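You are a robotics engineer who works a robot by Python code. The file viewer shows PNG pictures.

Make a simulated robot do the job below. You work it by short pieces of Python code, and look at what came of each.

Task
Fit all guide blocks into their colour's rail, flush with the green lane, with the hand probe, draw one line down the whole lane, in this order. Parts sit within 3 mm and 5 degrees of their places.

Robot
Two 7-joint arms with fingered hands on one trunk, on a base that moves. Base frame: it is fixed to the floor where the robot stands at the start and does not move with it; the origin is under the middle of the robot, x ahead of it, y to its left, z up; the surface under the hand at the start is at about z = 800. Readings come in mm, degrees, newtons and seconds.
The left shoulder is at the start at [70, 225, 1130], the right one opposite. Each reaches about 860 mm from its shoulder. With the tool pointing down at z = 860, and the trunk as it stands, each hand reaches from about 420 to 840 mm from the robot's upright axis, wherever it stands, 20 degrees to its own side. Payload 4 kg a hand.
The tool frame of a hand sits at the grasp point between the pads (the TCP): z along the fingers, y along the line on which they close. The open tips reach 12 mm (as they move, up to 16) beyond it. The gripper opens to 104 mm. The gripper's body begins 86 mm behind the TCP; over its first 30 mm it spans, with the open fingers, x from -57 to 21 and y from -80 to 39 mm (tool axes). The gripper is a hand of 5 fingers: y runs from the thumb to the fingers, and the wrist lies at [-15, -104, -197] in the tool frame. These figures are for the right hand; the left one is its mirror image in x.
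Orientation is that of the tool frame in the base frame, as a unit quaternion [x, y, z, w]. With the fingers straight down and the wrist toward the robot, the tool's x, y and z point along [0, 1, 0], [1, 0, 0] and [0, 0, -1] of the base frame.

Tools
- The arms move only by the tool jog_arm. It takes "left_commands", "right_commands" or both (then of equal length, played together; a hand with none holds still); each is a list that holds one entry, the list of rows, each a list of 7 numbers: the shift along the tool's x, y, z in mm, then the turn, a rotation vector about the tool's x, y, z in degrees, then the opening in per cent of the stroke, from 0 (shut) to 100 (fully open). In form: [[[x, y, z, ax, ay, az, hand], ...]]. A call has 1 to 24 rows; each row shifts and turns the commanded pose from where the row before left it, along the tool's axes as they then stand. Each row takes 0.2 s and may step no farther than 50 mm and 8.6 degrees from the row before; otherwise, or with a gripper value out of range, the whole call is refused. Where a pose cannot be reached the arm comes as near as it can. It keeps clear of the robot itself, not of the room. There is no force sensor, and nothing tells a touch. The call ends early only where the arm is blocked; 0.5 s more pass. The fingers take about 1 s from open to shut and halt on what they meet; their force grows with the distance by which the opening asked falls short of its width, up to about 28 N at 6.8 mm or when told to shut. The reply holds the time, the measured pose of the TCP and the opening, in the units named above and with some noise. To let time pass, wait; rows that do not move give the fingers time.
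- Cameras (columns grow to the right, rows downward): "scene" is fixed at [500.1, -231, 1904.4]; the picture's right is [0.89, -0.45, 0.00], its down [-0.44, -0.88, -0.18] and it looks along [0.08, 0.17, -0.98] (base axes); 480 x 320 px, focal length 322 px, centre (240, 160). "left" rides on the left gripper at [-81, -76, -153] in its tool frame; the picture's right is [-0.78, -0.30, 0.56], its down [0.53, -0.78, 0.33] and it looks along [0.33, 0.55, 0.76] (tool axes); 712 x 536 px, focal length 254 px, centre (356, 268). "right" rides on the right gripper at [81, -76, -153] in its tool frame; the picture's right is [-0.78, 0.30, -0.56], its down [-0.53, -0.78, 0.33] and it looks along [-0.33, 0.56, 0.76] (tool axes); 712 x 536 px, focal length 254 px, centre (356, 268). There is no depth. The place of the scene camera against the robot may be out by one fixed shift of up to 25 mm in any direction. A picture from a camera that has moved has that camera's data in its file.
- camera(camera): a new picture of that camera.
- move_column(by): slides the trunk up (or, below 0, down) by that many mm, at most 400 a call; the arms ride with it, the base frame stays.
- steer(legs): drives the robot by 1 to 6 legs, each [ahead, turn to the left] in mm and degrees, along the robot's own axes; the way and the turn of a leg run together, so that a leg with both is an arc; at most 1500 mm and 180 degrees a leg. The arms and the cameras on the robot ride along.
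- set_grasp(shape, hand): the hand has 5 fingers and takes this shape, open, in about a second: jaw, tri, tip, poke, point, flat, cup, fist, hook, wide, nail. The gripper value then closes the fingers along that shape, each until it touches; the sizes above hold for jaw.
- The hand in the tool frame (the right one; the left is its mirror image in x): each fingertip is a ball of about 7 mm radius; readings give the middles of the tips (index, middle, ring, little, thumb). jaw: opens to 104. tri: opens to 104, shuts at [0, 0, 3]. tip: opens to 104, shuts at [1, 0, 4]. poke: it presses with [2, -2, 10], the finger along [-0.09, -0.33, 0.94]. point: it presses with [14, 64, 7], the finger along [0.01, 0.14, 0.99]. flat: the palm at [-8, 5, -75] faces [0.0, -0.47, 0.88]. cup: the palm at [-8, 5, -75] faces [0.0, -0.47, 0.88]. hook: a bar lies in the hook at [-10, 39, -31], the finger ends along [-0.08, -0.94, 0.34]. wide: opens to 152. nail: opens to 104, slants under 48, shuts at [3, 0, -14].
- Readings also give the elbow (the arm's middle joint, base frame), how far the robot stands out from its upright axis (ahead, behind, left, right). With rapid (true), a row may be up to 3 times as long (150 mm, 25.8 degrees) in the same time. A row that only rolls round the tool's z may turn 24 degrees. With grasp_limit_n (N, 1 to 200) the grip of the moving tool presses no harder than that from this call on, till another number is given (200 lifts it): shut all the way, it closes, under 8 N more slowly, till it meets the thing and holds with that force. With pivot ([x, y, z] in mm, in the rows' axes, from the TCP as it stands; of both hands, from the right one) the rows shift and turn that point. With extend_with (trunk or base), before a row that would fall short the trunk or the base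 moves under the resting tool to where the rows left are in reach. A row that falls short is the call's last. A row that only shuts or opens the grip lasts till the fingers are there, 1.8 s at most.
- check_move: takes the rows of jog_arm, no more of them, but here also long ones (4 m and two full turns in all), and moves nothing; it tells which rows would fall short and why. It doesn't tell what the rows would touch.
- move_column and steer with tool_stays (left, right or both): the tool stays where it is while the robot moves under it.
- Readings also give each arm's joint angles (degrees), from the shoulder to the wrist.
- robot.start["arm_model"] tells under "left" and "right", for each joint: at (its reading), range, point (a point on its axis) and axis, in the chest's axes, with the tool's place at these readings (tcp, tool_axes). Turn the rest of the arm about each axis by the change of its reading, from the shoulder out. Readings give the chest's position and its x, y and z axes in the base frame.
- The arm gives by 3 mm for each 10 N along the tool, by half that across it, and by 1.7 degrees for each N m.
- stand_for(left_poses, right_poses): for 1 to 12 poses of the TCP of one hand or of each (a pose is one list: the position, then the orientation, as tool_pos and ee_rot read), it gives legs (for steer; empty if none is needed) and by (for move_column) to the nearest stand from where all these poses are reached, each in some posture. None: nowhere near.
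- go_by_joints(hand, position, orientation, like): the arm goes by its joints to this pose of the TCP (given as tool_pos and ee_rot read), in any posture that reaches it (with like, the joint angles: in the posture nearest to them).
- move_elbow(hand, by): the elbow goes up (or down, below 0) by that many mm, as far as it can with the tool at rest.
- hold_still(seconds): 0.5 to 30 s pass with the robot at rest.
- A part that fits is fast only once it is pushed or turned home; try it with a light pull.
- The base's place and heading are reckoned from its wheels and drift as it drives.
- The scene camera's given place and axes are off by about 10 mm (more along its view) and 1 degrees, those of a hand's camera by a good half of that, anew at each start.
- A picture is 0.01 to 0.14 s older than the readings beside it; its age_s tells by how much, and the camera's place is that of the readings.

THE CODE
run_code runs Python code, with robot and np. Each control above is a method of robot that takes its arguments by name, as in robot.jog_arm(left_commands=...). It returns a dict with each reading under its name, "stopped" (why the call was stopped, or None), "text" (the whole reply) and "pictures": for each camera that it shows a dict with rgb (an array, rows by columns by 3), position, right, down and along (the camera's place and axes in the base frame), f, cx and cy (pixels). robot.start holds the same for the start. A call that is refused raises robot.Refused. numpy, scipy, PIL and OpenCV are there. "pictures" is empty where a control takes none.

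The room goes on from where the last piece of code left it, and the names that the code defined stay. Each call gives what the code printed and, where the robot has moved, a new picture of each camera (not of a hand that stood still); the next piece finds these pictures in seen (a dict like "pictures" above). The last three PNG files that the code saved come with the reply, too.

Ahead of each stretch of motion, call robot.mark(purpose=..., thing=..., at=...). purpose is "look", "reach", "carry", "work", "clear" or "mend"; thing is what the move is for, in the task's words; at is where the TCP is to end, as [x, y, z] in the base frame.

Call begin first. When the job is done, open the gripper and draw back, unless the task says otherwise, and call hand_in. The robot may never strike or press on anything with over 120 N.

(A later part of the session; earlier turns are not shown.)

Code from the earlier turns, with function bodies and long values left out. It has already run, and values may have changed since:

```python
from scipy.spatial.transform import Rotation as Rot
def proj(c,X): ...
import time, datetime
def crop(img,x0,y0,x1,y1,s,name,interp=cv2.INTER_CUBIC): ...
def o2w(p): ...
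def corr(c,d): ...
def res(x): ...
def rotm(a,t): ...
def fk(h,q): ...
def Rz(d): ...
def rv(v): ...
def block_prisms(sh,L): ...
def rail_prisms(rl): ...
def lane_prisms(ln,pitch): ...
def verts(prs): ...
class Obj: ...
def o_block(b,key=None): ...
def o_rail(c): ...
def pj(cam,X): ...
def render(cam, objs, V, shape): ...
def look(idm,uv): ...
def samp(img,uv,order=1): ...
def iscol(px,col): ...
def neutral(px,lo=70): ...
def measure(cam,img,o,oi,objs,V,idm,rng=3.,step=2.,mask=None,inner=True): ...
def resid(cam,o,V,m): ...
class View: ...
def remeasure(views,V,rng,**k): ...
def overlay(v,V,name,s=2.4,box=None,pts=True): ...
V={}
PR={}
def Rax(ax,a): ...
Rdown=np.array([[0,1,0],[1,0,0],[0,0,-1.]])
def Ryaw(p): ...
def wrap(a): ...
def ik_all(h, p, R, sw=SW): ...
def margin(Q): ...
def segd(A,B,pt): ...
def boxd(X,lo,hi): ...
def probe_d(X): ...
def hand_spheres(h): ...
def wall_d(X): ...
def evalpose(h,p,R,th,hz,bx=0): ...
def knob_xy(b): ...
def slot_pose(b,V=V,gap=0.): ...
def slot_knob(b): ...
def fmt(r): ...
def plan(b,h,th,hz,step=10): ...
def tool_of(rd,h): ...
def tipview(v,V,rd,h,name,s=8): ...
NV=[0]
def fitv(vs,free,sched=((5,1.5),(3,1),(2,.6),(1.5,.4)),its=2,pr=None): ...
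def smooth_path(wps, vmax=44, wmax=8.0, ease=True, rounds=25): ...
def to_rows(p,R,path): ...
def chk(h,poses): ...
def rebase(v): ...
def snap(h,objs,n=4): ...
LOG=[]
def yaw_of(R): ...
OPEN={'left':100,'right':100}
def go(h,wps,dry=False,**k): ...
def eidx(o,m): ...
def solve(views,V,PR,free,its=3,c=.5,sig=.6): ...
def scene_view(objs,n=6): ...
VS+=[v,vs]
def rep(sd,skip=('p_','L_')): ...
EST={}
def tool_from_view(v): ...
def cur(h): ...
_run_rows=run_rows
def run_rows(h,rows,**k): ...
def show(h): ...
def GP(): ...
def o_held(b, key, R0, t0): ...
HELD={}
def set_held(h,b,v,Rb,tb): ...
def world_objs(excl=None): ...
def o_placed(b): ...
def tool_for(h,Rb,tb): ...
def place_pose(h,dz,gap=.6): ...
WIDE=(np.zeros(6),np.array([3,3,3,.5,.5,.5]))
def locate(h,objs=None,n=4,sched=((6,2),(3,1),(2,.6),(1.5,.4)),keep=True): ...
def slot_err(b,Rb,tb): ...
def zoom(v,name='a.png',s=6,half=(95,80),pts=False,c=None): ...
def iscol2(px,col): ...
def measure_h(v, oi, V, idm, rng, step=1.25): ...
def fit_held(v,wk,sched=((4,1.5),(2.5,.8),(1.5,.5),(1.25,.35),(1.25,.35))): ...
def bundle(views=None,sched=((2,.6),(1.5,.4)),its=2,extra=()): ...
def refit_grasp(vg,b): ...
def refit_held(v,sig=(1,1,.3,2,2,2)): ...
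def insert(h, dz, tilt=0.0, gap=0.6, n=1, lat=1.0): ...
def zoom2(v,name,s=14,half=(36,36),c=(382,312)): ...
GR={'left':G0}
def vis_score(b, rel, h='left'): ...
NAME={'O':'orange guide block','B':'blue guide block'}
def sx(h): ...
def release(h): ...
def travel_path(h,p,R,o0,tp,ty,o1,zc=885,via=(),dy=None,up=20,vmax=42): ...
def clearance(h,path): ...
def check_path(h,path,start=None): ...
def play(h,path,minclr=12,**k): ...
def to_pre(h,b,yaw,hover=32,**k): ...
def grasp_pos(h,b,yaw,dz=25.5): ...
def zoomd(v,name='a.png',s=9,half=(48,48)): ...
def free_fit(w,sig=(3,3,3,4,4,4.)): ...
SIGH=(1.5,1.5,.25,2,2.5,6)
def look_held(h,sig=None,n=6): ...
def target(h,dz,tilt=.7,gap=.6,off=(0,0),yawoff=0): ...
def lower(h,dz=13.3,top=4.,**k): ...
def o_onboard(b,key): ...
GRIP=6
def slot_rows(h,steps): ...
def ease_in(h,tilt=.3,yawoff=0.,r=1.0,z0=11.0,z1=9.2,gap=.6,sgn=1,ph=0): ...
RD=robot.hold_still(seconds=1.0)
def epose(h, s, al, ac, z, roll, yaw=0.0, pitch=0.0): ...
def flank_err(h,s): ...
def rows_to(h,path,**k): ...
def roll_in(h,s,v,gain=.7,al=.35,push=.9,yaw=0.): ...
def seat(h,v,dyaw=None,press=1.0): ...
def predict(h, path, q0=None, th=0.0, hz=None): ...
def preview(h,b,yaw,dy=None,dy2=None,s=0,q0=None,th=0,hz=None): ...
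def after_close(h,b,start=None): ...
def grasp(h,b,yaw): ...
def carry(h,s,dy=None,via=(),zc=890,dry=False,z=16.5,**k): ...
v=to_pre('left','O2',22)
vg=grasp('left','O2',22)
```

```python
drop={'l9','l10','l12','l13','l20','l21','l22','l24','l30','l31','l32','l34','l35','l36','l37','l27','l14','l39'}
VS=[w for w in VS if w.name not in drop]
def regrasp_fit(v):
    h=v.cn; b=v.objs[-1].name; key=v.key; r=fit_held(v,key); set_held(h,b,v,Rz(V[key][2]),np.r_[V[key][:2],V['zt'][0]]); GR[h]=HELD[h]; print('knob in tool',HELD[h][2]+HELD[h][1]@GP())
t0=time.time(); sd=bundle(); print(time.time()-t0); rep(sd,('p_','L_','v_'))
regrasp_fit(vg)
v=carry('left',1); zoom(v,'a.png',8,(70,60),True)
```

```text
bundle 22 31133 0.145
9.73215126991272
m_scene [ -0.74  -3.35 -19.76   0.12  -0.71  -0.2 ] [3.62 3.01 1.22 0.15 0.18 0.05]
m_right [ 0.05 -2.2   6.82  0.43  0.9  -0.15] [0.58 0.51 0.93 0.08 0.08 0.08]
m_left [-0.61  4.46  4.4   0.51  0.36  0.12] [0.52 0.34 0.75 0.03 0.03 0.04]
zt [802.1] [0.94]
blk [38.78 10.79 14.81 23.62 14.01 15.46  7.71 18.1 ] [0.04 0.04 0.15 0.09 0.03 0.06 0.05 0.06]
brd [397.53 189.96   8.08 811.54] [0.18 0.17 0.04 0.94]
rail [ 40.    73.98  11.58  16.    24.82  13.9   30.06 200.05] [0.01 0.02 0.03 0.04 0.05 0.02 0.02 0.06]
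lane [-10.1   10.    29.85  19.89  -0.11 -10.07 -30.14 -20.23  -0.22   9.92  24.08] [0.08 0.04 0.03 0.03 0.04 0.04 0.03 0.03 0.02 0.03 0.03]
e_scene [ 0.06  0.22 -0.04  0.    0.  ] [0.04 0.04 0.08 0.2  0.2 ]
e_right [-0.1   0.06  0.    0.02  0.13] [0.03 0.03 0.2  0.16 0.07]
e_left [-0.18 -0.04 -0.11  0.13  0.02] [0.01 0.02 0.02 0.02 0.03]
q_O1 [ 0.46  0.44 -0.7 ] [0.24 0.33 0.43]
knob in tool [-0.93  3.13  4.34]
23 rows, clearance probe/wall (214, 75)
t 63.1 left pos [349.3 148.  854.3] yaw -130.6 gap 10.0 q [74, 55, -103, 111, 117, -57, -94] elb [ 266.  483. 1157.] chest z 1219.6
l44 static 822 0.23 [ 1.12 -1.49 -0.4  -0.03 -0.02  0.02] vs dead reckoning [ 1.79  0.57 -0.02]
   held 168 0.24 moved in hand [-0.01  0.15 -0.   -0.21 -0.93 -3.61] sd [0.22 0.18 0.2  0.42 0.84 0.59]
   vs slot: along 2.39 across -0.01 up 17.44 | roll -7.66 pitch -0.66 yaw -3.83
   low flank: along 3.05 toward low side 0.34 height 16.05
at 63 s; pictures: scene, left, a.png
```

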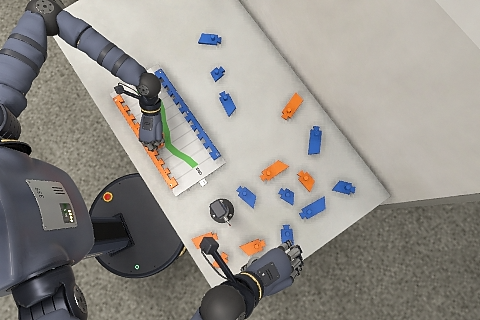

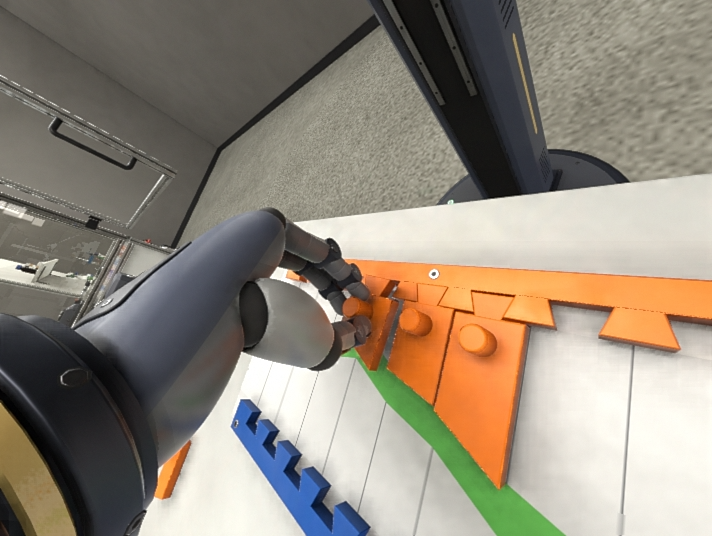

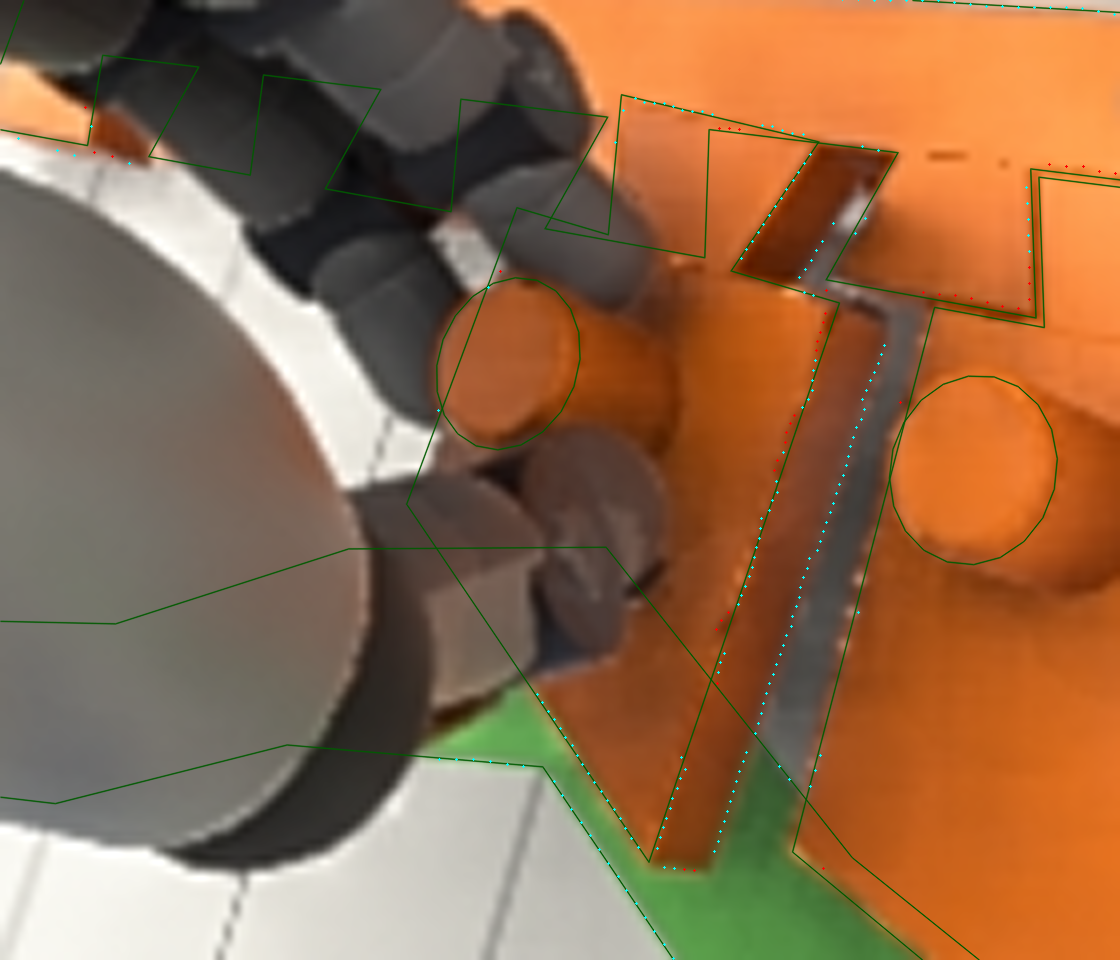

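```python
def adjust(h,s,v,z=14.3,gain=.85):
    p,R=cur(h); EST[h]=(p-(1-gain)*np.clip(v.dr,-3,3),R)
    robot.mark(purpose="carry",thing=NAME[HELD[h][0][0]],at=place_pose(h,0)[0].tolist())
    rows_to(h,[epose(h,s,.35,-1.3,z+1.7,7),epose(h,s,.35,-1.3,z,7)]); v=look_held(h); flank_err(h,s); return v
v=adjust('left',1,v)
```

```text
t 64.0 left pos [348.3 146.  851.6] yaw -126.4 gap 10.0 q [73, 56, -103, 112, 116, -54, -90] elb [ 264.  486. 1158.] chest z 1219.6
l45 static 683 0.22 [ 0.12 -1.05 -1.    0.08 -0.13  0.04] vs dead reckoning [-0.25 -1.12 -1.  ]
   held 182 0.23 moved in hand [-0.1  -0.03 -0.06 -0.15 -0.97  0.35] sd [0.2  0.17 0.2  0.39 0.79 0.55]
   vs slot: along 0.12 across -2.51 up 14.22 | roll -7.00 pitch -0.67 yaw 0.57
   low flank: along 0.03 toward low side -2.65 height 12.97
at 64 s; pictures: scene, left
```

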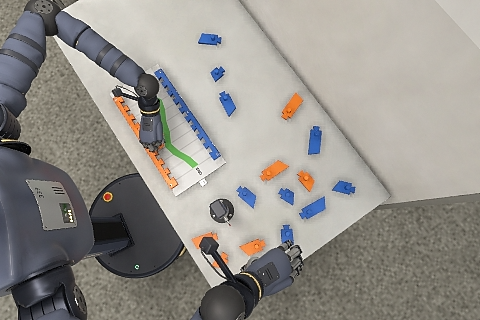

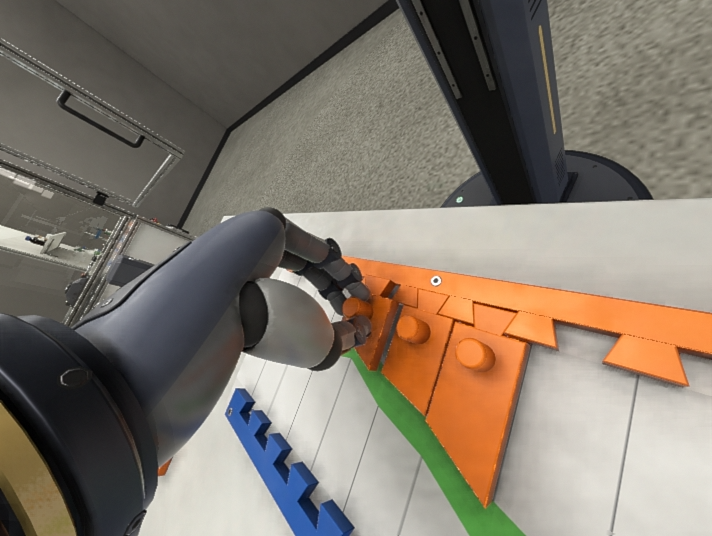

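```python
def roll_in(h,s,v,gain=.75,al=.35,push=.9,yaw=0.):
    robot.mark(purpose="work",thing=NAME[HELD[h][0][0]],at=place_pose(h,0)[0].tolist())
    z=flank_err(h,s)[2]; p,R=cur(h); EST[h]=(p-(1-gain)*np.clip(v.dr,-3,3),R)
    path=[epose(h,s,al,-1.3,min(13,z-.6),7,yaw),epose(h,s,al,-1.3,10.4,7,yaw),epose(h,s,al,-.1,10.3,7,yaw),epose(h,s,al,push,10.,7,yaw),
          epose(h,s,al,push,8.3,5,yaw),epose(h,s,al*.6,push*.6,7.2,2.5,yaw),epose(h,s,.1,.15,6,0,yaw)]
    rows_to(h,path); return look_held(h)
v=roll_in('left',1,v); zoomd(v)
```

```text
low flank: along 0.03 toward low side -2.65 height 12.97
t 65.8 left pos [348.3 143.7 842.7] yaw -126.7 gap 10.0 q [75, 51, -106, 110, 111, -57, -81] elb [ 286.  470. 1158.] chest z 1219.6
l46 static 913 0.2 [ 0.14 -0.52  0.37  0.   -0.03 -0.07] vs dead reckoning [-0.13 -1.16  0.48]
   held 185 0.33 moved in hand [ 0.35 -0.03 -0.04  0.53 -0.82  0.86] sd [0.23 0.14 0.21 0.45 1.06 0.58]
   vs slot: along 0.10 across -0.96 up 6.53 | roll 0.77 pitch 0.11 yaw 0.72
at 66 s; pictures: scene, left, a.png
```

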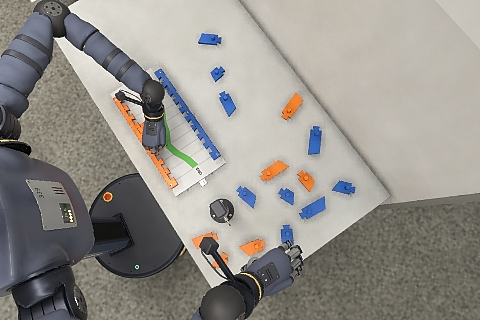

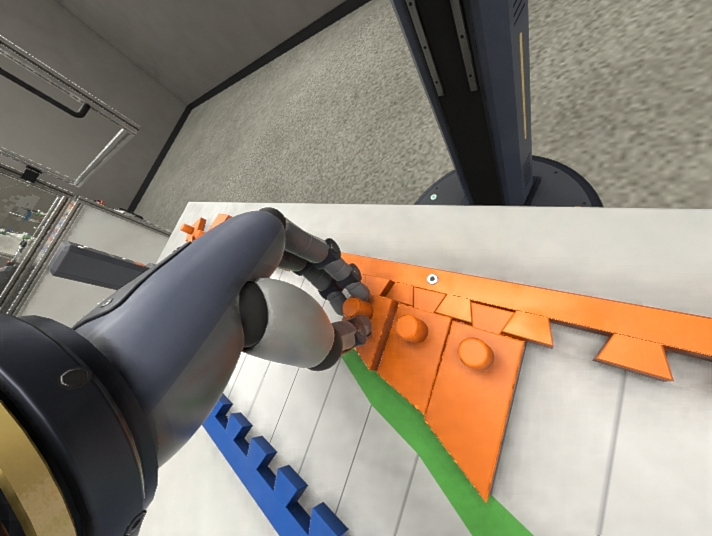

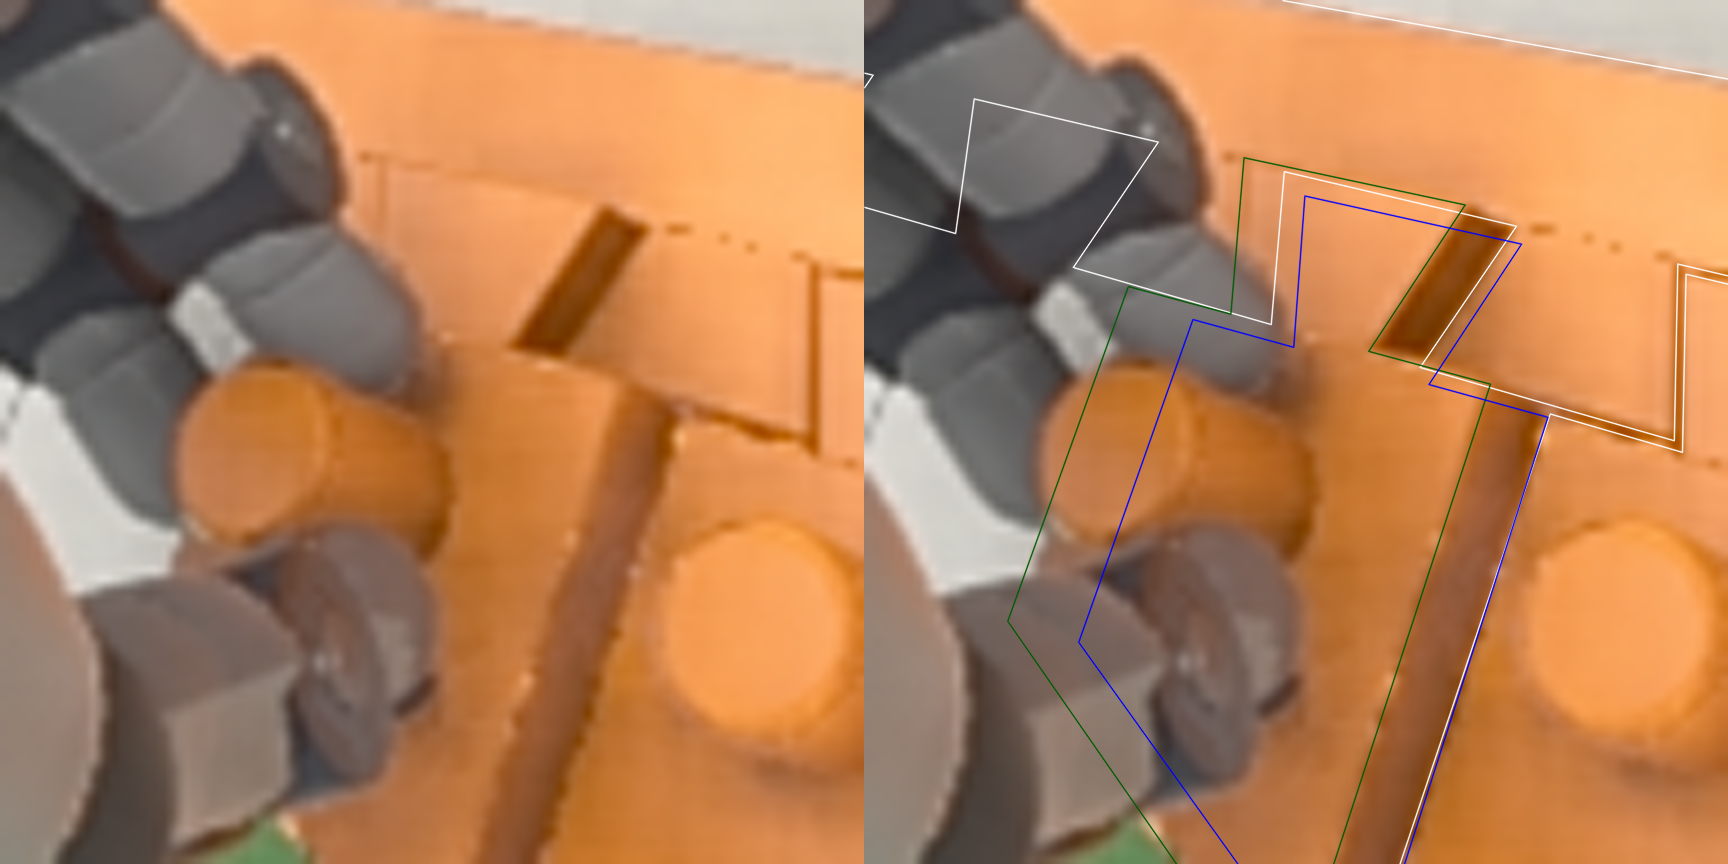

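```python
v=seat('left',v); zoomd(v)
for y in (-30,-10,20,45): preview('left','B1',y)
```

```text
t 66.6 left pos [347.2 145.2 836. ] yaw -127.3 gap 10.0 q [74, 50, -106, 110, 111, -57, -82] elb [ 286.  466. 1152.] chest z 1219.7
l47 static 713 0.2 [ 1.7  -1.54 -0.01 -0.04  0.53 -0.01] vs dead reckoning [0.48 0.21 0.4 ]
   held 46 0.23 moved in hand [ 0.46 -0.05  0.01 -0.47 -0.42  0.53] sd [0.55 0.21 0.25 1.12 1.95 1.12]
   vs slot: along 0.61 across -1.25 up 0.02 | roll -0.11 pitch 1.21 yaw 0.76
B1 pick -30 place 11 clr (212, 81) every row is in reach
     q pick [ 70.  33. -89.  17. 130. -50. -65.] place [  69.   53. -102.  125.   24.  -76.   98.] elbow [ 267.  478. 1140.] min elbow z 1123.0 min margin [81. 56. 33. 15. 34. 36. 73.]
B1 pick -10 place 31 clr (195, 86) every row is in reach
     q pick [  77.   42. -110.   43.  120.  -28.  -23.] place [  79.   44. -113.  123.   33.  -88.  122.] elbow [ 313.  442. 1165.] min elbow z 1156.0 min margin [73. 65. 19. 18. 44. 25. 49.]
B1 pick 20 place 61 clr (203, 91) every row is in reach
     q pick [  80.   42. -113.   54.   69.  -33.   53.] place [  81.   35. -112.  114.   50. -100.  148.] elbow [ 346.  398. 1166.] min elbow z 1158.0 min margin [78. 57. 30. 27. 49. 13. 24.]
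B1 pick 45 place 86 clr (183, 100) every row is in reach
     q pick [  75.   38. -101.   51.   54.  -53.   80.] place [  76.   31. -104.  105.   62. -109.  163.] elbow [ 352.  380. 1143.] min elbow z 1135.0 min margin [85. 54. 38. 31. 49.  3.  9.]
at 67 s; pictures: scene, left, a.png
```

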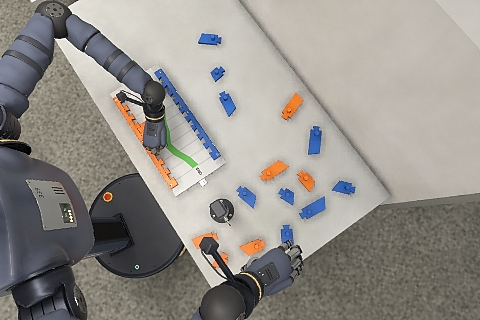

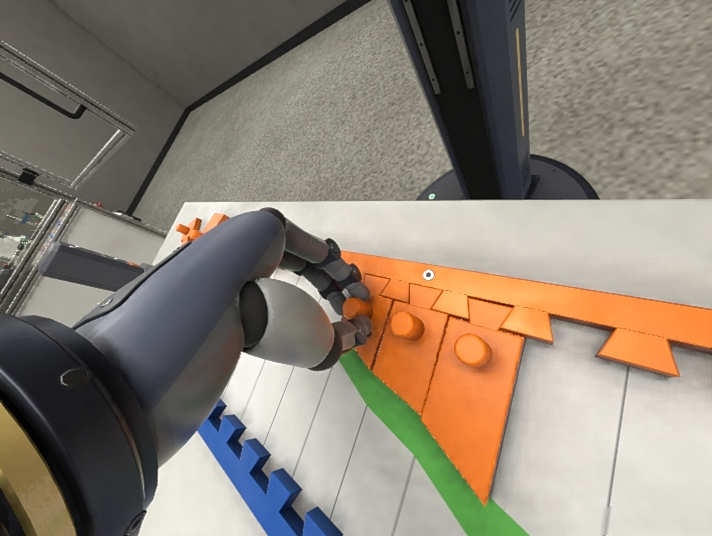

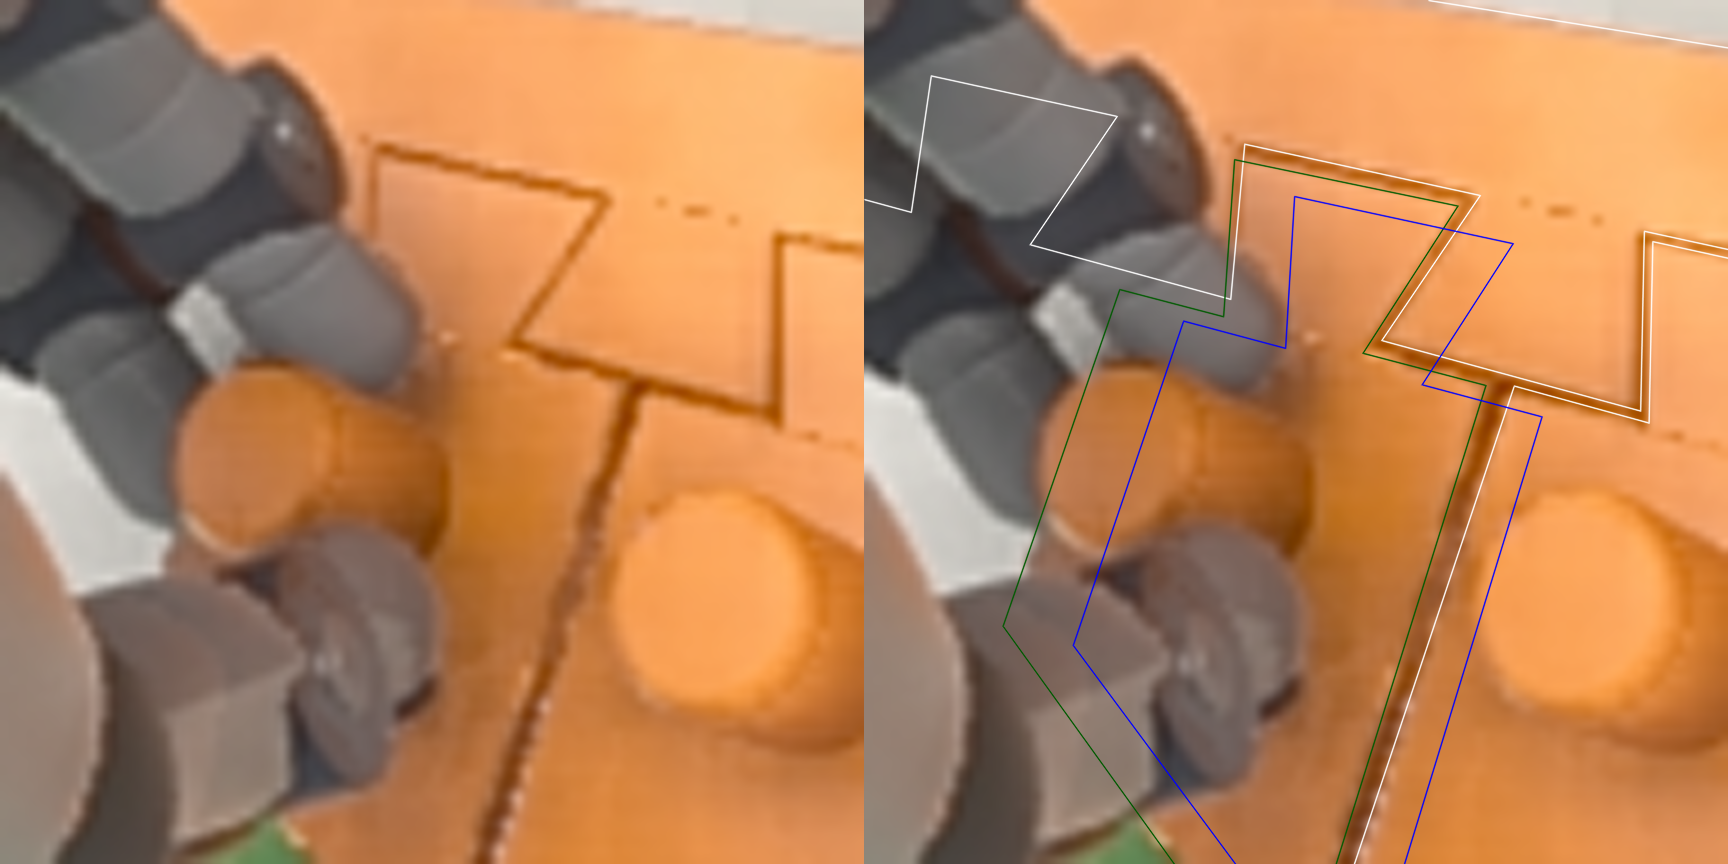

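```python
WIDE=(np.zeros(6),np.array([3,3,3,.13,.13,.13]))
VS=[w for w in VS if w.name not in ('l46','l47')]
v=to_pre('left','B1',5)
vg=grasp('left','B1',5); zoom(vg,'a.png',8,(70,60),True)
```

```text
20 rows, clearance probe/wall (215, 88)
t 72.5 left pos [698.  427.4 861.7] yaw 5.1 gap 29.9 q [85, 46, -116, 56, 89, -28, 24] elb [ 311.  451. 1187.] chest z 1216.4
l48 n,err (366, np.float64(0.212)) pose corr [-0.46  1.54 -0.18  0.03 -0.01  0.03]
block moved [-0.08 -0.03 -0.04] {}
t 74.6 left pos [696.7 430.  824.6] yaw 5.1 gap 10.6 q [80, 44, -114, 52, 90, -25, 22] elb [ 313.  445. 1168.] chest z 1216.4
   tips [-9.5, 13.1, 3.7] [8.8, 10.0, 2.8] [0.0, -10.1, 2.1]
l50 static 201 0.21 [-0.8   0.19  0.77 -0.11  0.01  0.16] sd [0.21 0.09 0.38] vs dead reckoning [-1.62  1.92 -2.15]
   fit 257 0.25 shifted by [-0.37 -0.02 -4.49] knob in tool [-1.52  2.84  2.57]
at 75 s; pictures: scene, left, a.png
```

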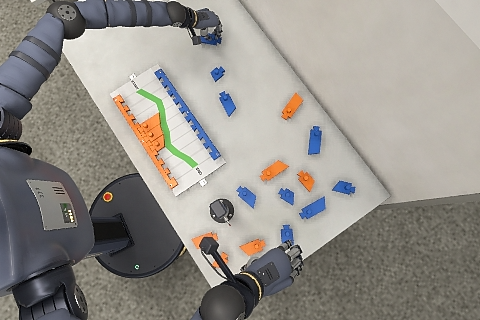

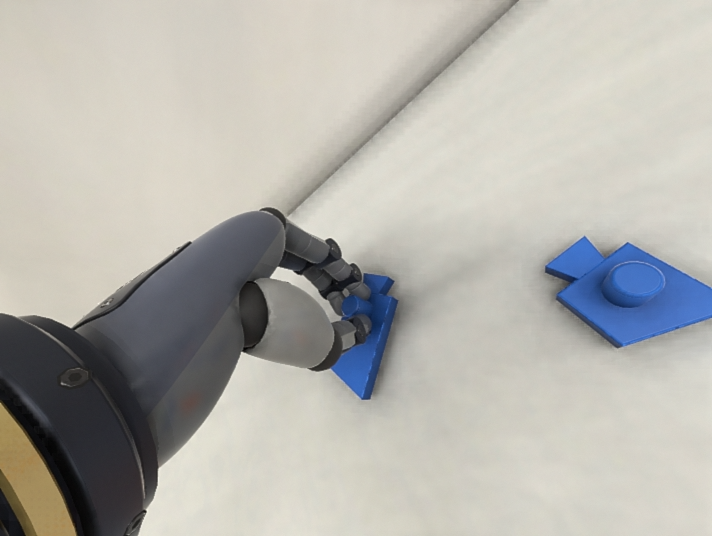

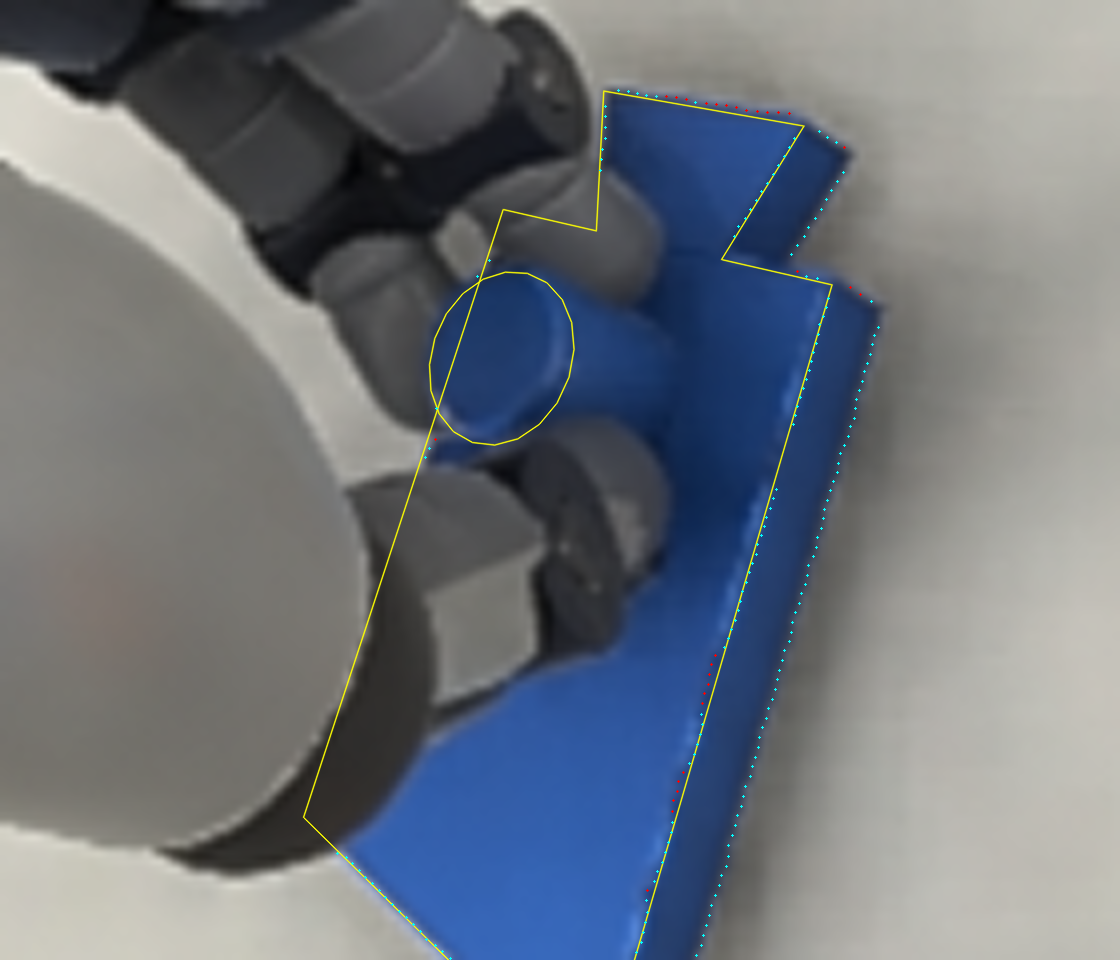

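```python
p=np.array([492.5,94.8,1054.6]); R=Rdown.copy()
for h,rows,r in LOG:
    for w in rows: p=p+R@np.array(w[:3]); last=R@np.array(w[:3]); R=R@rv(w[3:6])
    pm,Rm=tool_of(r,h); ws=[w for w in VS if getattr(w,'rd',None) is not None and w.cn=='left' and w.rd.get('clock')==r['clock']]
    print('%5.1f'%r['clock'],'%2d'%len(rows),'cmd',p.round(0),'read-cmd',(pm-p).round(1),'rot',np.degrees(Rot.from_matrix(Rm@R.T).as_rotvec()).round(1),'vis',(tool_from_view(ws[0])[0]-p).round(1) if ws else '','last',last.round(1))
```

```text
4.9  8 cmd [539. 322. 887.] read-cmd [-1.3  1.4 -3.7] rot [0.1 0.1 0.2] vis [-0.7  1.4 -2.8] last [ 2.7 13.2 -9.7]
  6.1  4 cmd [539. 331. 830.] read-cmd [-0.3  1.5 -1.1] rot [0.1 0.1 0.3] vis [-0.5  1.6 -1.1] last [ 0. -0. -8.]
  8.0  2 cmd [538. 331. 828.] read-cmd [-1.1  1.  -1.6] rot [0.1 0.1 0.3] vis [-0.4  0.8 -0.9] last [0. 0. 0.]
 10.7 11 cmd [333. 219. 856.] read-cmd [-2.  -0.1  2.6] rot [ 0.1 -0.1  0.1] vis [-1.3  0.4  1.1] last [ -4.6  -2.5 -13.2]
 11.6  2 cmd [334. 220. 848.] read-cmd [ 0.2  0.7 -1.3] rot [-0.  -0.1 -0. ] vis [-0.2  0.3  0.6] last [-0.  -0.  -3.9]
 13.3  2 cmd [333. 221. 850.] read-cmd [ 0.6  1.3 -0.7] rot [-0.   0.2  0. ] vis [ 0.5  0.7 -0.3] last [-0.7  0.4  0. ]
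 14.2  3 cmd [332. 221. 846.] read-cmd [1.2 1.7 1.8] rot [-0.2  0.3  0.1] vis  last [ 0.  0. -2.]
 15.3  4 cmd [332. 220. 844.] read-cmd [-0.9 -0.5 -1. ] rot [-0.2  0.3  0.1] vis  last [ 0.   0.  -2.5]
 16.3  3 cmd [332. 221. 835.] read-cmd [ 0.7 -0.2  0.6] rot [ 0.1  0.2 -0. ] vis  last [ 0.  0. -3.]
 17.8  1 cmd [332. 221. 835.] read-cmd [-0.   0.3 -0.3] rot [ 0.1  0.2 -0. ] vis  last [0. 0. 0.]
 20.7 12 cmd [647.  35. 857.] read-cmd [0.8 2.2 3.8] rot [0.1 0.4 0.2] vis [1.4 2.7 3.4] last [  6.1  -3.7 -14.7]
 22.8  6 cmd [646.  31. 823.] read-cmd [1.  1.6 1.9] rot [-0.1 -0.1  0.1] vis  last [0. 0. 0.]
 24.1  3 cmd [646.  31. 826.] read-cmd [ 0.5  1.1 -0.2] rot [-0.   0.   0.1] vis  last [0. 0. 0.]
 27.0 12 cmd [343. 181. 851.] read-cmd [1.  4.  1.4] rot [-0.  -0.1 -0.2] vis [0.6 4.8 1.3] last [ -3.8   1.9 -14.1]
 27.8  2 cmd [344. 177. 846.] read-cmd [0.3 2.2 0.4] rot [ 0.2  0.1 -0.1] vis  last [-0.  -0.  -2.4]
 28.4  2 cmd [346. 181. 847.] read-cmd [-0.5  0.6  0.2] rot [ 0.1  0.  -0. ] vis  last [-0.   0.   0.4]
 29.5  3 cmd [346. 181. 842.] read-cmd [ 0.8 -0.9  2.2] rot [ 0.1  0.  -0.1] vis  last [ 0.  -0.  -2.5]
 30.2  1 cmd [346. 181. 850.] read-cmd [-0.3 -0.3 -1.7] rot [ 0.1  0.  -0.1] vis  last [-0.  0.  8.]
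 32.6  4 cmd [344. 180. 849.] read-cmd [1.8 0.4 0.2] rot [ 0.1  0.2 -0.1] vis  last [-0.  -0.  -1.5]
 34.3  6 cmd [386. 143. 836.] read-cmd [ 0.3 -0.3 -0.3] rot [-0.1 -0.2 -0.2] vis  last [ 0.  -0.  -6.2]
 36.0  2 cmd [386. 143. 839.] read-cmd [ 1.3 -0.3  1.2] rot [ 0.1 -0.  -0.2] vis  last [-0.  0.  3.]
 38.7  5 cmd [380. 143. 837.] read-cmd [-0.8  0.1 -0.4] rot [0.3 0.2 0.1] vis  last [0. 0. 0.]
 40.5  7 cmd [339. 180. 854.] read-cmd [ 0.2 -1.5  0.4] rot [-0.1 -0.2 -0.1] vis [-0.1 -1.2  0.5] last [ 0. -0. -3.]
 41.3  3 cmd [339. 182. 849.] read-cmd [-0.5 -0.1  1. ] rot [ 0.   0.1 -0.1] vis [-0.3 -0.1  0.9] last [-0.  0. -1.]
 41.7  1 cmd [339. 181. 848.] read-cmd [-0.   0.   0.4] rot [ 0.   0.1 -0.1] vis  last [ 0.3 -0.9 -0.7]
 43.9 10 cmd [338. 180. 845.] read-cmd [0.6 1.2 0.1] rot [ 0.1 -0.2  0.1] vis  last [-0.1 -0.7 -0.2]
 44.8  3 cmd [339. 181. 843.] read-cmd [0.4 1.1 1.6] rot [ 0.1 -0.2  0.1] vis  last [ 0.  -0.2 -1.5]
 45.8  3 cmd [339. 181. 850.] read-cmd [-0.2 -1.5  0.8] rot [ 0.1 -0.2  0.1] vis [-0.1 -0.5  0.8] last [-0. -0. -2.]
 46.1  1 cmd [339. 181. 849.] read-cmd [-0.3  0.4 -0.1] rot [ 0.3 -0.1  0.1] vis  last [-0. -0. -1.]
 46.8  1 cmd [339. 181. 848.] read-cmd [ 0.5 -0.5 -0.5] rot [ 0.3 -0.1  0.1] vis  last [-0. -0. -1.]
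 49.1  4 cmd [337. 183. 853.] read-cmd [ 1.8  0.9 -0.2] rot [-0.2  0.4 -0.1] vis [1.  0.5 0.3] last [-0.  -0.  -3.5]
 50.8  7 cmd [337. 181. 842.] read-cmd [ 0.8 -0.2  0.9] rot [ 0.  -0.2  0. ] vis  last [ 0.1 -1.4 -1.6]
 51.9  3 cmd [337. 181. 834.] read-cmd [0.1 0.5 1.3] rot [-0.  -0.3  0.1] vis [ 0.9 -0.   1.1] last [-0.  0. -2.]
 53.2  1 cmd [337. 181. 834.] read-cmd [0.3 0.9 0.1] rot [-0.1 -0.2  0.1] vis  last [0. 0. 0.]
 56.3 13 cmd [753. 144. 858.] read-cmd [0.5 0.5 1.7] rot [-0.1  0.1  0.3] vis [0.5 0.2 2.4] last [  8.5  -0.8 -14.2]
 58.2  4 cmd [754. 144. 827.] read-cmd [-0.3 -0.9  0.6] rot [0.2 0.1 0. ] vis [-0.3 -0.1  0.6] last [0. 0. 0.]
 63.1 23 cmd [349. 146. 853.] read-cmd [0.4 2.2 1.2] rot [-0.  -0.  -0.2] vis [1.5 0.7 0.9] last [ 0. -0. -4.]
 64.0  2 cmd [347. 145. 851.] read-cmd [1.  0.7 0.7] rot [-0.1 -0.   0.1] vis [ 1.  -0.5 -0.1] last [-0.   0.  -1.7]
 65.8  7 cmd [348. 144. 843.] read-cmd [ 0.7 -0.8  0.1] rot [-0.  -0.   0.1] vis  last [ 0.1 -1.5 -1.5]
 66.6  3 cmd [348. 145. 835.] read-cmd [-0.4  0.7  0.7] rot [ 0.1 -0.1 -0. ] vis  last [-0.   0.  -1.8]
 67.9  1 cmd [348. 145. 835.] read-cmd [-0.2 -0.4 -1.1] rot [ 0.1 -0.1 -0. ] vis  last [0. 0. 0.]
 72.5 20 cmd [696. 429. 862.] read-cmd [ 1.9 -2.1 -0.2] rot [-0.2  0.2  0.1] vis [ 1.6 -0.3 -0.1] last [  6.    4.8 -14.5]
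 74.6  4 cmd [696. 429. 828.] read-cmd [ 0.4  1.5 -3.1] rot [ 0.1 -0.1  0.2] vis [-0.1  1.6 -2.3] last [0. 0. 0.]
at 75 s; pictures: none, as the robot has not moved
```

```python
CMD={'left':(p.copy(),R.copy())}; BIAS={'left':np.array([.4,.2,.4])}; RES={'left':np.zeros(3)}; MEAS={}
def cur(h): return CMD[h][0]+BIAS[h]+RES[h],CMD[h][1]
def run_rows(h,rows,**k):
    p,R=CMD[h]; r=_run_rows(h,rows,**k)
    for w in rows: p=p+R@np.array(w[:3]); R=R@rv(w[3:6])
    CMD[h]=(p,R); OPEN[h]=rows[-1][6]; RES[h]=RES[h]*(.5 if np.abs(np.array(rows)[:,:3]).sum()<30 else 0)
    if r['stopped']: raise Exception('stopped: '+str(r['stopped']))
    return r
def fix(v,learn=True):
    h=v.cn; MEAS[h]=tool_from_view(v); v.dr=MEAS[h][0]-CMD[h][0]-BIAS[h]
    v.drot=np.degrees(Rot.from_matrix(MEAS[h][1]@CMD[h][1].T).as_rotvec())
    if learn: BIAS[h]=BIAS[h]+.15*np.clip(v.dr,-1.5,1.5); RES[h]=.25*np.clip(v.dr,-2,2)
    return 'off %s %s'%(v.dr.round(2),v.drot.round(2))
def set_held(h,b,v,Rb,tb):
    p,R=tool_from_view(v); HELD[h]=(b,R.T@Rb,(tb-p)@R)
def static_fit(v,skip_last,pre=None):
    key='v_'+v.name
    for rng,c in ((6,2),(3,1),(2,.6),(1.5,.4)):
        if pre: pre()
        remeasure([v],V,rng)
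        if skip_last: v.meas.pop(len(v.objs)-1,None)
        if not v.meas: return 0,0
        sd,n1,e1=solve([v],V,{key:WIDE},[key],2,c)
    return n1,round(e1,2)
WIDE=(np.zeros(6),np.array([1,1,1,.12,.12,.12]))
def locate(h,objs=None,n=4,keep=True):
    v=snap(h,objs or world_objs(),n); r=static_fit(v,False); print(v.name,r,V['v_'+v.name],fix(v))
    if keep: VS.append(v)
    return v
def look_held(h,sig=None,n=6,learn=True,keep=False):
    b,Rr,tr=HELD[h]; objs=world_objs(); v=snap(h,objs,n); V['w0']=np.zeros(6); v.objs=objs+[None]
    def pre():
        p,R=tool_from_view(v); v.objs[-1]=o_held(b,'w0',R@Rr,p+R@tr)
    r=static_fit(v,True,pre); print(v.name,r,V['v_'+v.name],fix(v,learn))
    _,R0,t0=GR[h]; w=Rot.from_matrix(Rr@R0.T).as_rotvec(); Q=Rot.from_rotvec([0,0,w[2]]).as_matrix(); g=tr+Rr@GP(); g[2]=(t0+R0@GP())[2]
    HELD[h]=(b,Q@R0,g-Q@R0@GP()); v.err=refit_held(v,sig or SIGH)
    if keep: VS.append(v)
    ALL.append(v); return v
ALL=[]
def flank_err(h,s):
    p,R=MEAS[h]; b,Rr,tr=HELD[h]; o,a=slot_pose(b,V,.6); A=Rz(a); ref=np.array([-7,9.6*s,0]); e=(p+R@(tr+Rr@ref)-o)@A-ref
    print('   low flank: along %.2f toward low side %.2f height %.2f'%(e[0],e[1]*s,e[2])); return e*[1,s,1]
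def after_close(h,b,start=None):
    show(h); print('   tips',RD[h+'_fingertips'][0],RD[h+'_fingertips'][1],RD[h+'_fingertips'][4]); HELD.pop(h,None)
    NV[0]+=1; key='p_%sg%d'%(b,NV[0]); V[key]=np.array(V['p_'+b] if start is None else start).copy(); PR[key]=(V[key].copy(),np.array([3,3,8.]))
    objs=world_objs(b)+[o_block(b,key)]; v=snap(h,objs,6); v.key=key; r0=static_fit(v,True)
    fitv([v],[key],((7,2),(4,1.5))); r=regrasp_fit(v); VS.append(v); print(v.name,r0,V['v_'+v.name],fix(v,False),'shifted by',V[key]-V['p_'+b]); return v
def regrasp_fit(v):
    h=v.cn; b=v.objs[-1].name; key=v.key; vk='v_'+v.name; remeasure([v],V,1.5); r=fit_held(v,key)
    sd,_,_=solve([v],V,{**PR,vk:WIDE},[vk,key],2,.4); r=fit_held(v,key,((1.25,.35),))
    set_held(h,b,v,Rz(V[key][2]),np.r_[V[key][:2],V['zt'][0]]); GR[h]=HELD[h]; print('   fit',r[1],round(r[2],2),'knob in tool',HELD[h][2]+HELD[h][1]@GP(),'sd z',sd[vk][2].round(2))
def adjust(h,s,z=14.3):
    robot.mark(purpose="carry",thing=NAME[HELD[h][0][0]],at=place_pose(h,0)[0].tolist())
    rows_to(h,[epose(h,s,.35,-1.3,z+1.7,7),epose(h,s,.35,-1.3,z,7)]); v=look_held(h); flank_err(h,s); return v
def roll_in(h,s,al=.35,push=.9,yaw=0.):
    robot.mark(purpose="work",thing=NAME[HELD[h][0][0]],at=place_pose(h,0)[0].tolist())
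    path=[epose(h,s,al,-1.3,13,7,yaw),epose(h,s,al,-1.3,10.3,7,yaw),epose(h,s,al,-.1,10.2,7,yaw),epose(h,s,al,push,9.9,7,yaw),
          epose(h,s,al,push,8.3,5,yaw),epose(h,s,al*.6,push*.6,7.2,2.5,yaw),epose(h,s,.1,.15,6,0,yaw)]
    rows_to(h,path); return look_held(h,learn=False)
def seat(h,v,dyaw=None,press=1.0):
    e,w=v.err; dy=-np.clip(w[2],-1,1)*.7 if dyaw is None else dyaw; d=e[2]+press-np.clip(v.dr[2],-1,1)*.5
    slot_rows(h,[(0,0,-d*.4,dy),(0,0,-d*.35),(0,0,-d*.25)]); return look_held(h,learn=False)
regrasp_fit(vg)
v=carry('left',1); VS.append(v); zoom(v,'a.png',8,(70,70),True)
```

```text
fit 257 0.2 knob in tool [-2.04  2.73  1.8 ] sd z 0.22
13 rows, clearance probe/wall (175, 90)
t 77.7 left pos [450.8 195.9 850.3] yaw 50.6 gap 10.5 q [83, 31, -117, 115, 47, -101, 142] elb [ 359.  379. 1177.] chest z 1222.9
l51 (1223, np.float64(0.19)) [ 0.18 -0.79  0.41 -0.04 -0.02  0.04] off [-0.47 -0.38 -0.63] [-0.06  0.04  0.13]
   held 199 0.15 moved in hand [-0.09 -0.25  0.02 -0.14  0.81 -1.2 ] sd [0.23 0.17 0.19 0.39 0.61 0.43]
   vs slot: along 1.26 across -0.37 up 16.82 | roll -6.92 pitch -0.81 yaw -1.12
   low flank: along 1.46 toward low side -0.31 height 15.55
at 78 s; pictures: scene, left, a.png
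```

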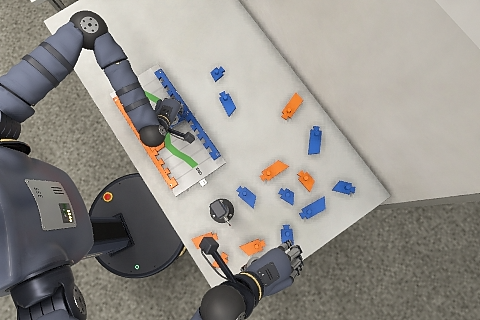

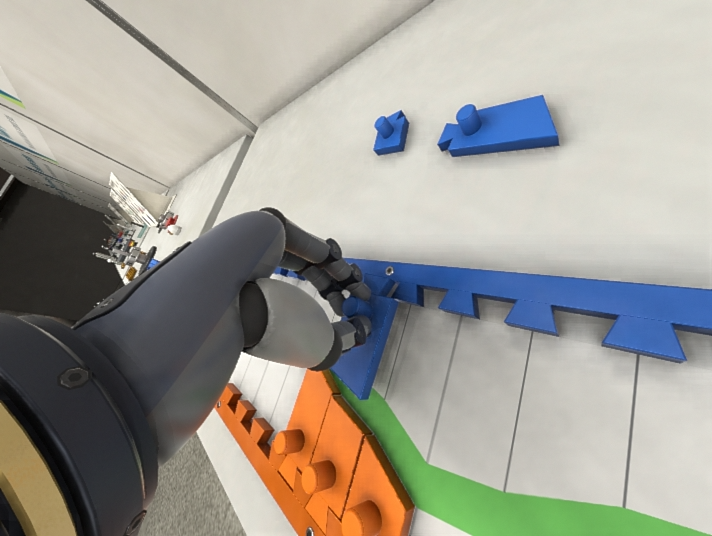

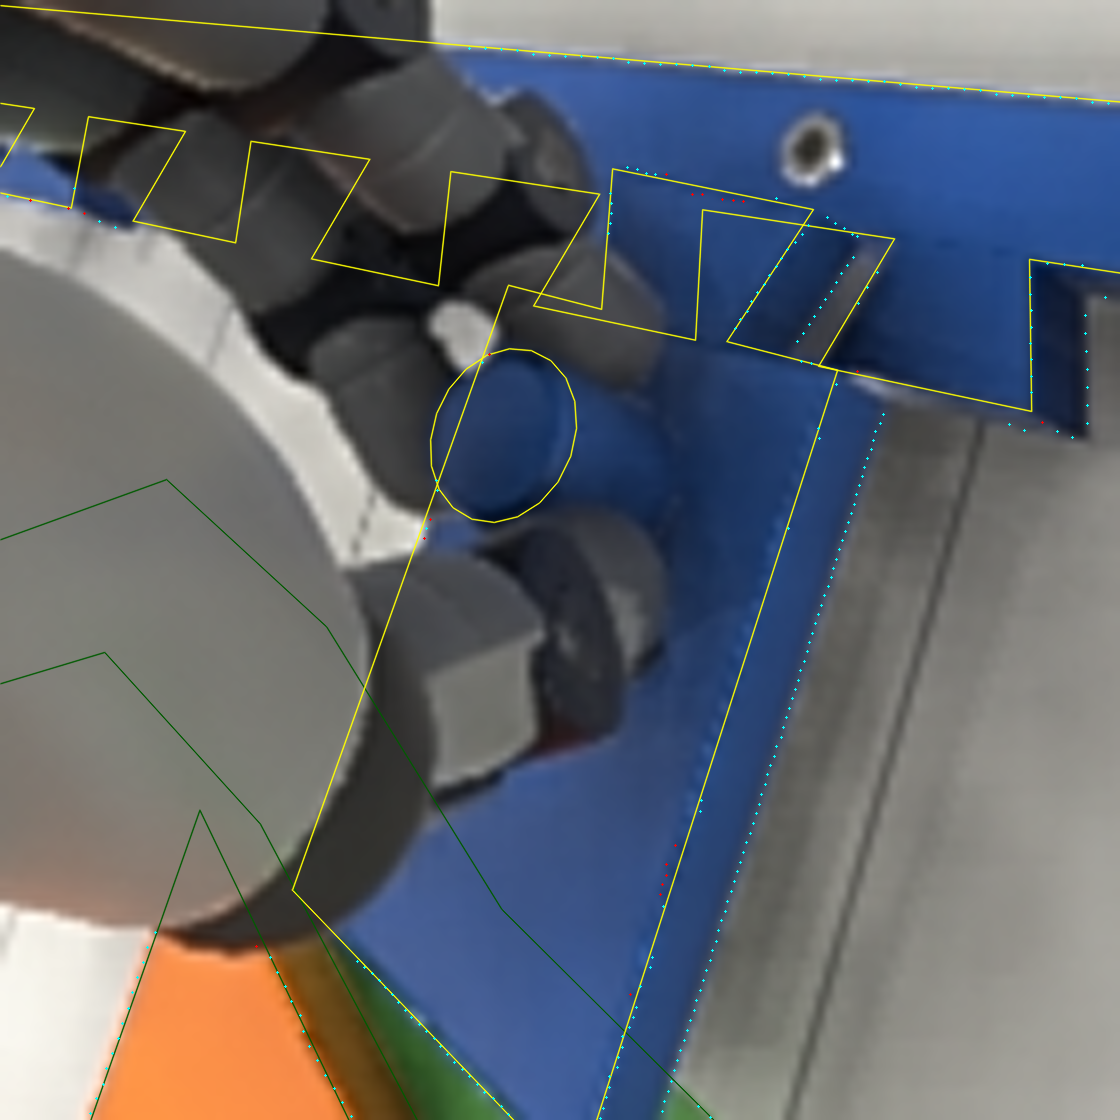

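```python
v=roll_in('left',1); zoomd(v)
```

```text
t 79.6 left pos [451.3 198.2 839.4] yaw 52.1 gap 9.3 q [82, 35, -118, 117, 44, -95, 145] elb [ 345.  401. 1173.] chest z 1222.7
l52 (1186, np.float64(0.19)) [-0.23 -1.25  0.36 -0.01 -0.05 -0.05] off [-0.43 -0.25 -0.3 ] [-0.03  0.02 -0.02]
   held 229 0.14 moved in hand [-0.73 -1.09 -0.18  2.   -1.75  0.58] sd [0.2  0.15 0.21 0.32 0.51 0.27]
   vs slot: along 0.36 across 0.46 up 6.38 | roll -1.74 pitch 2.67 yaw 0.56
at 80 s; pictures: scene, left, a.png
```

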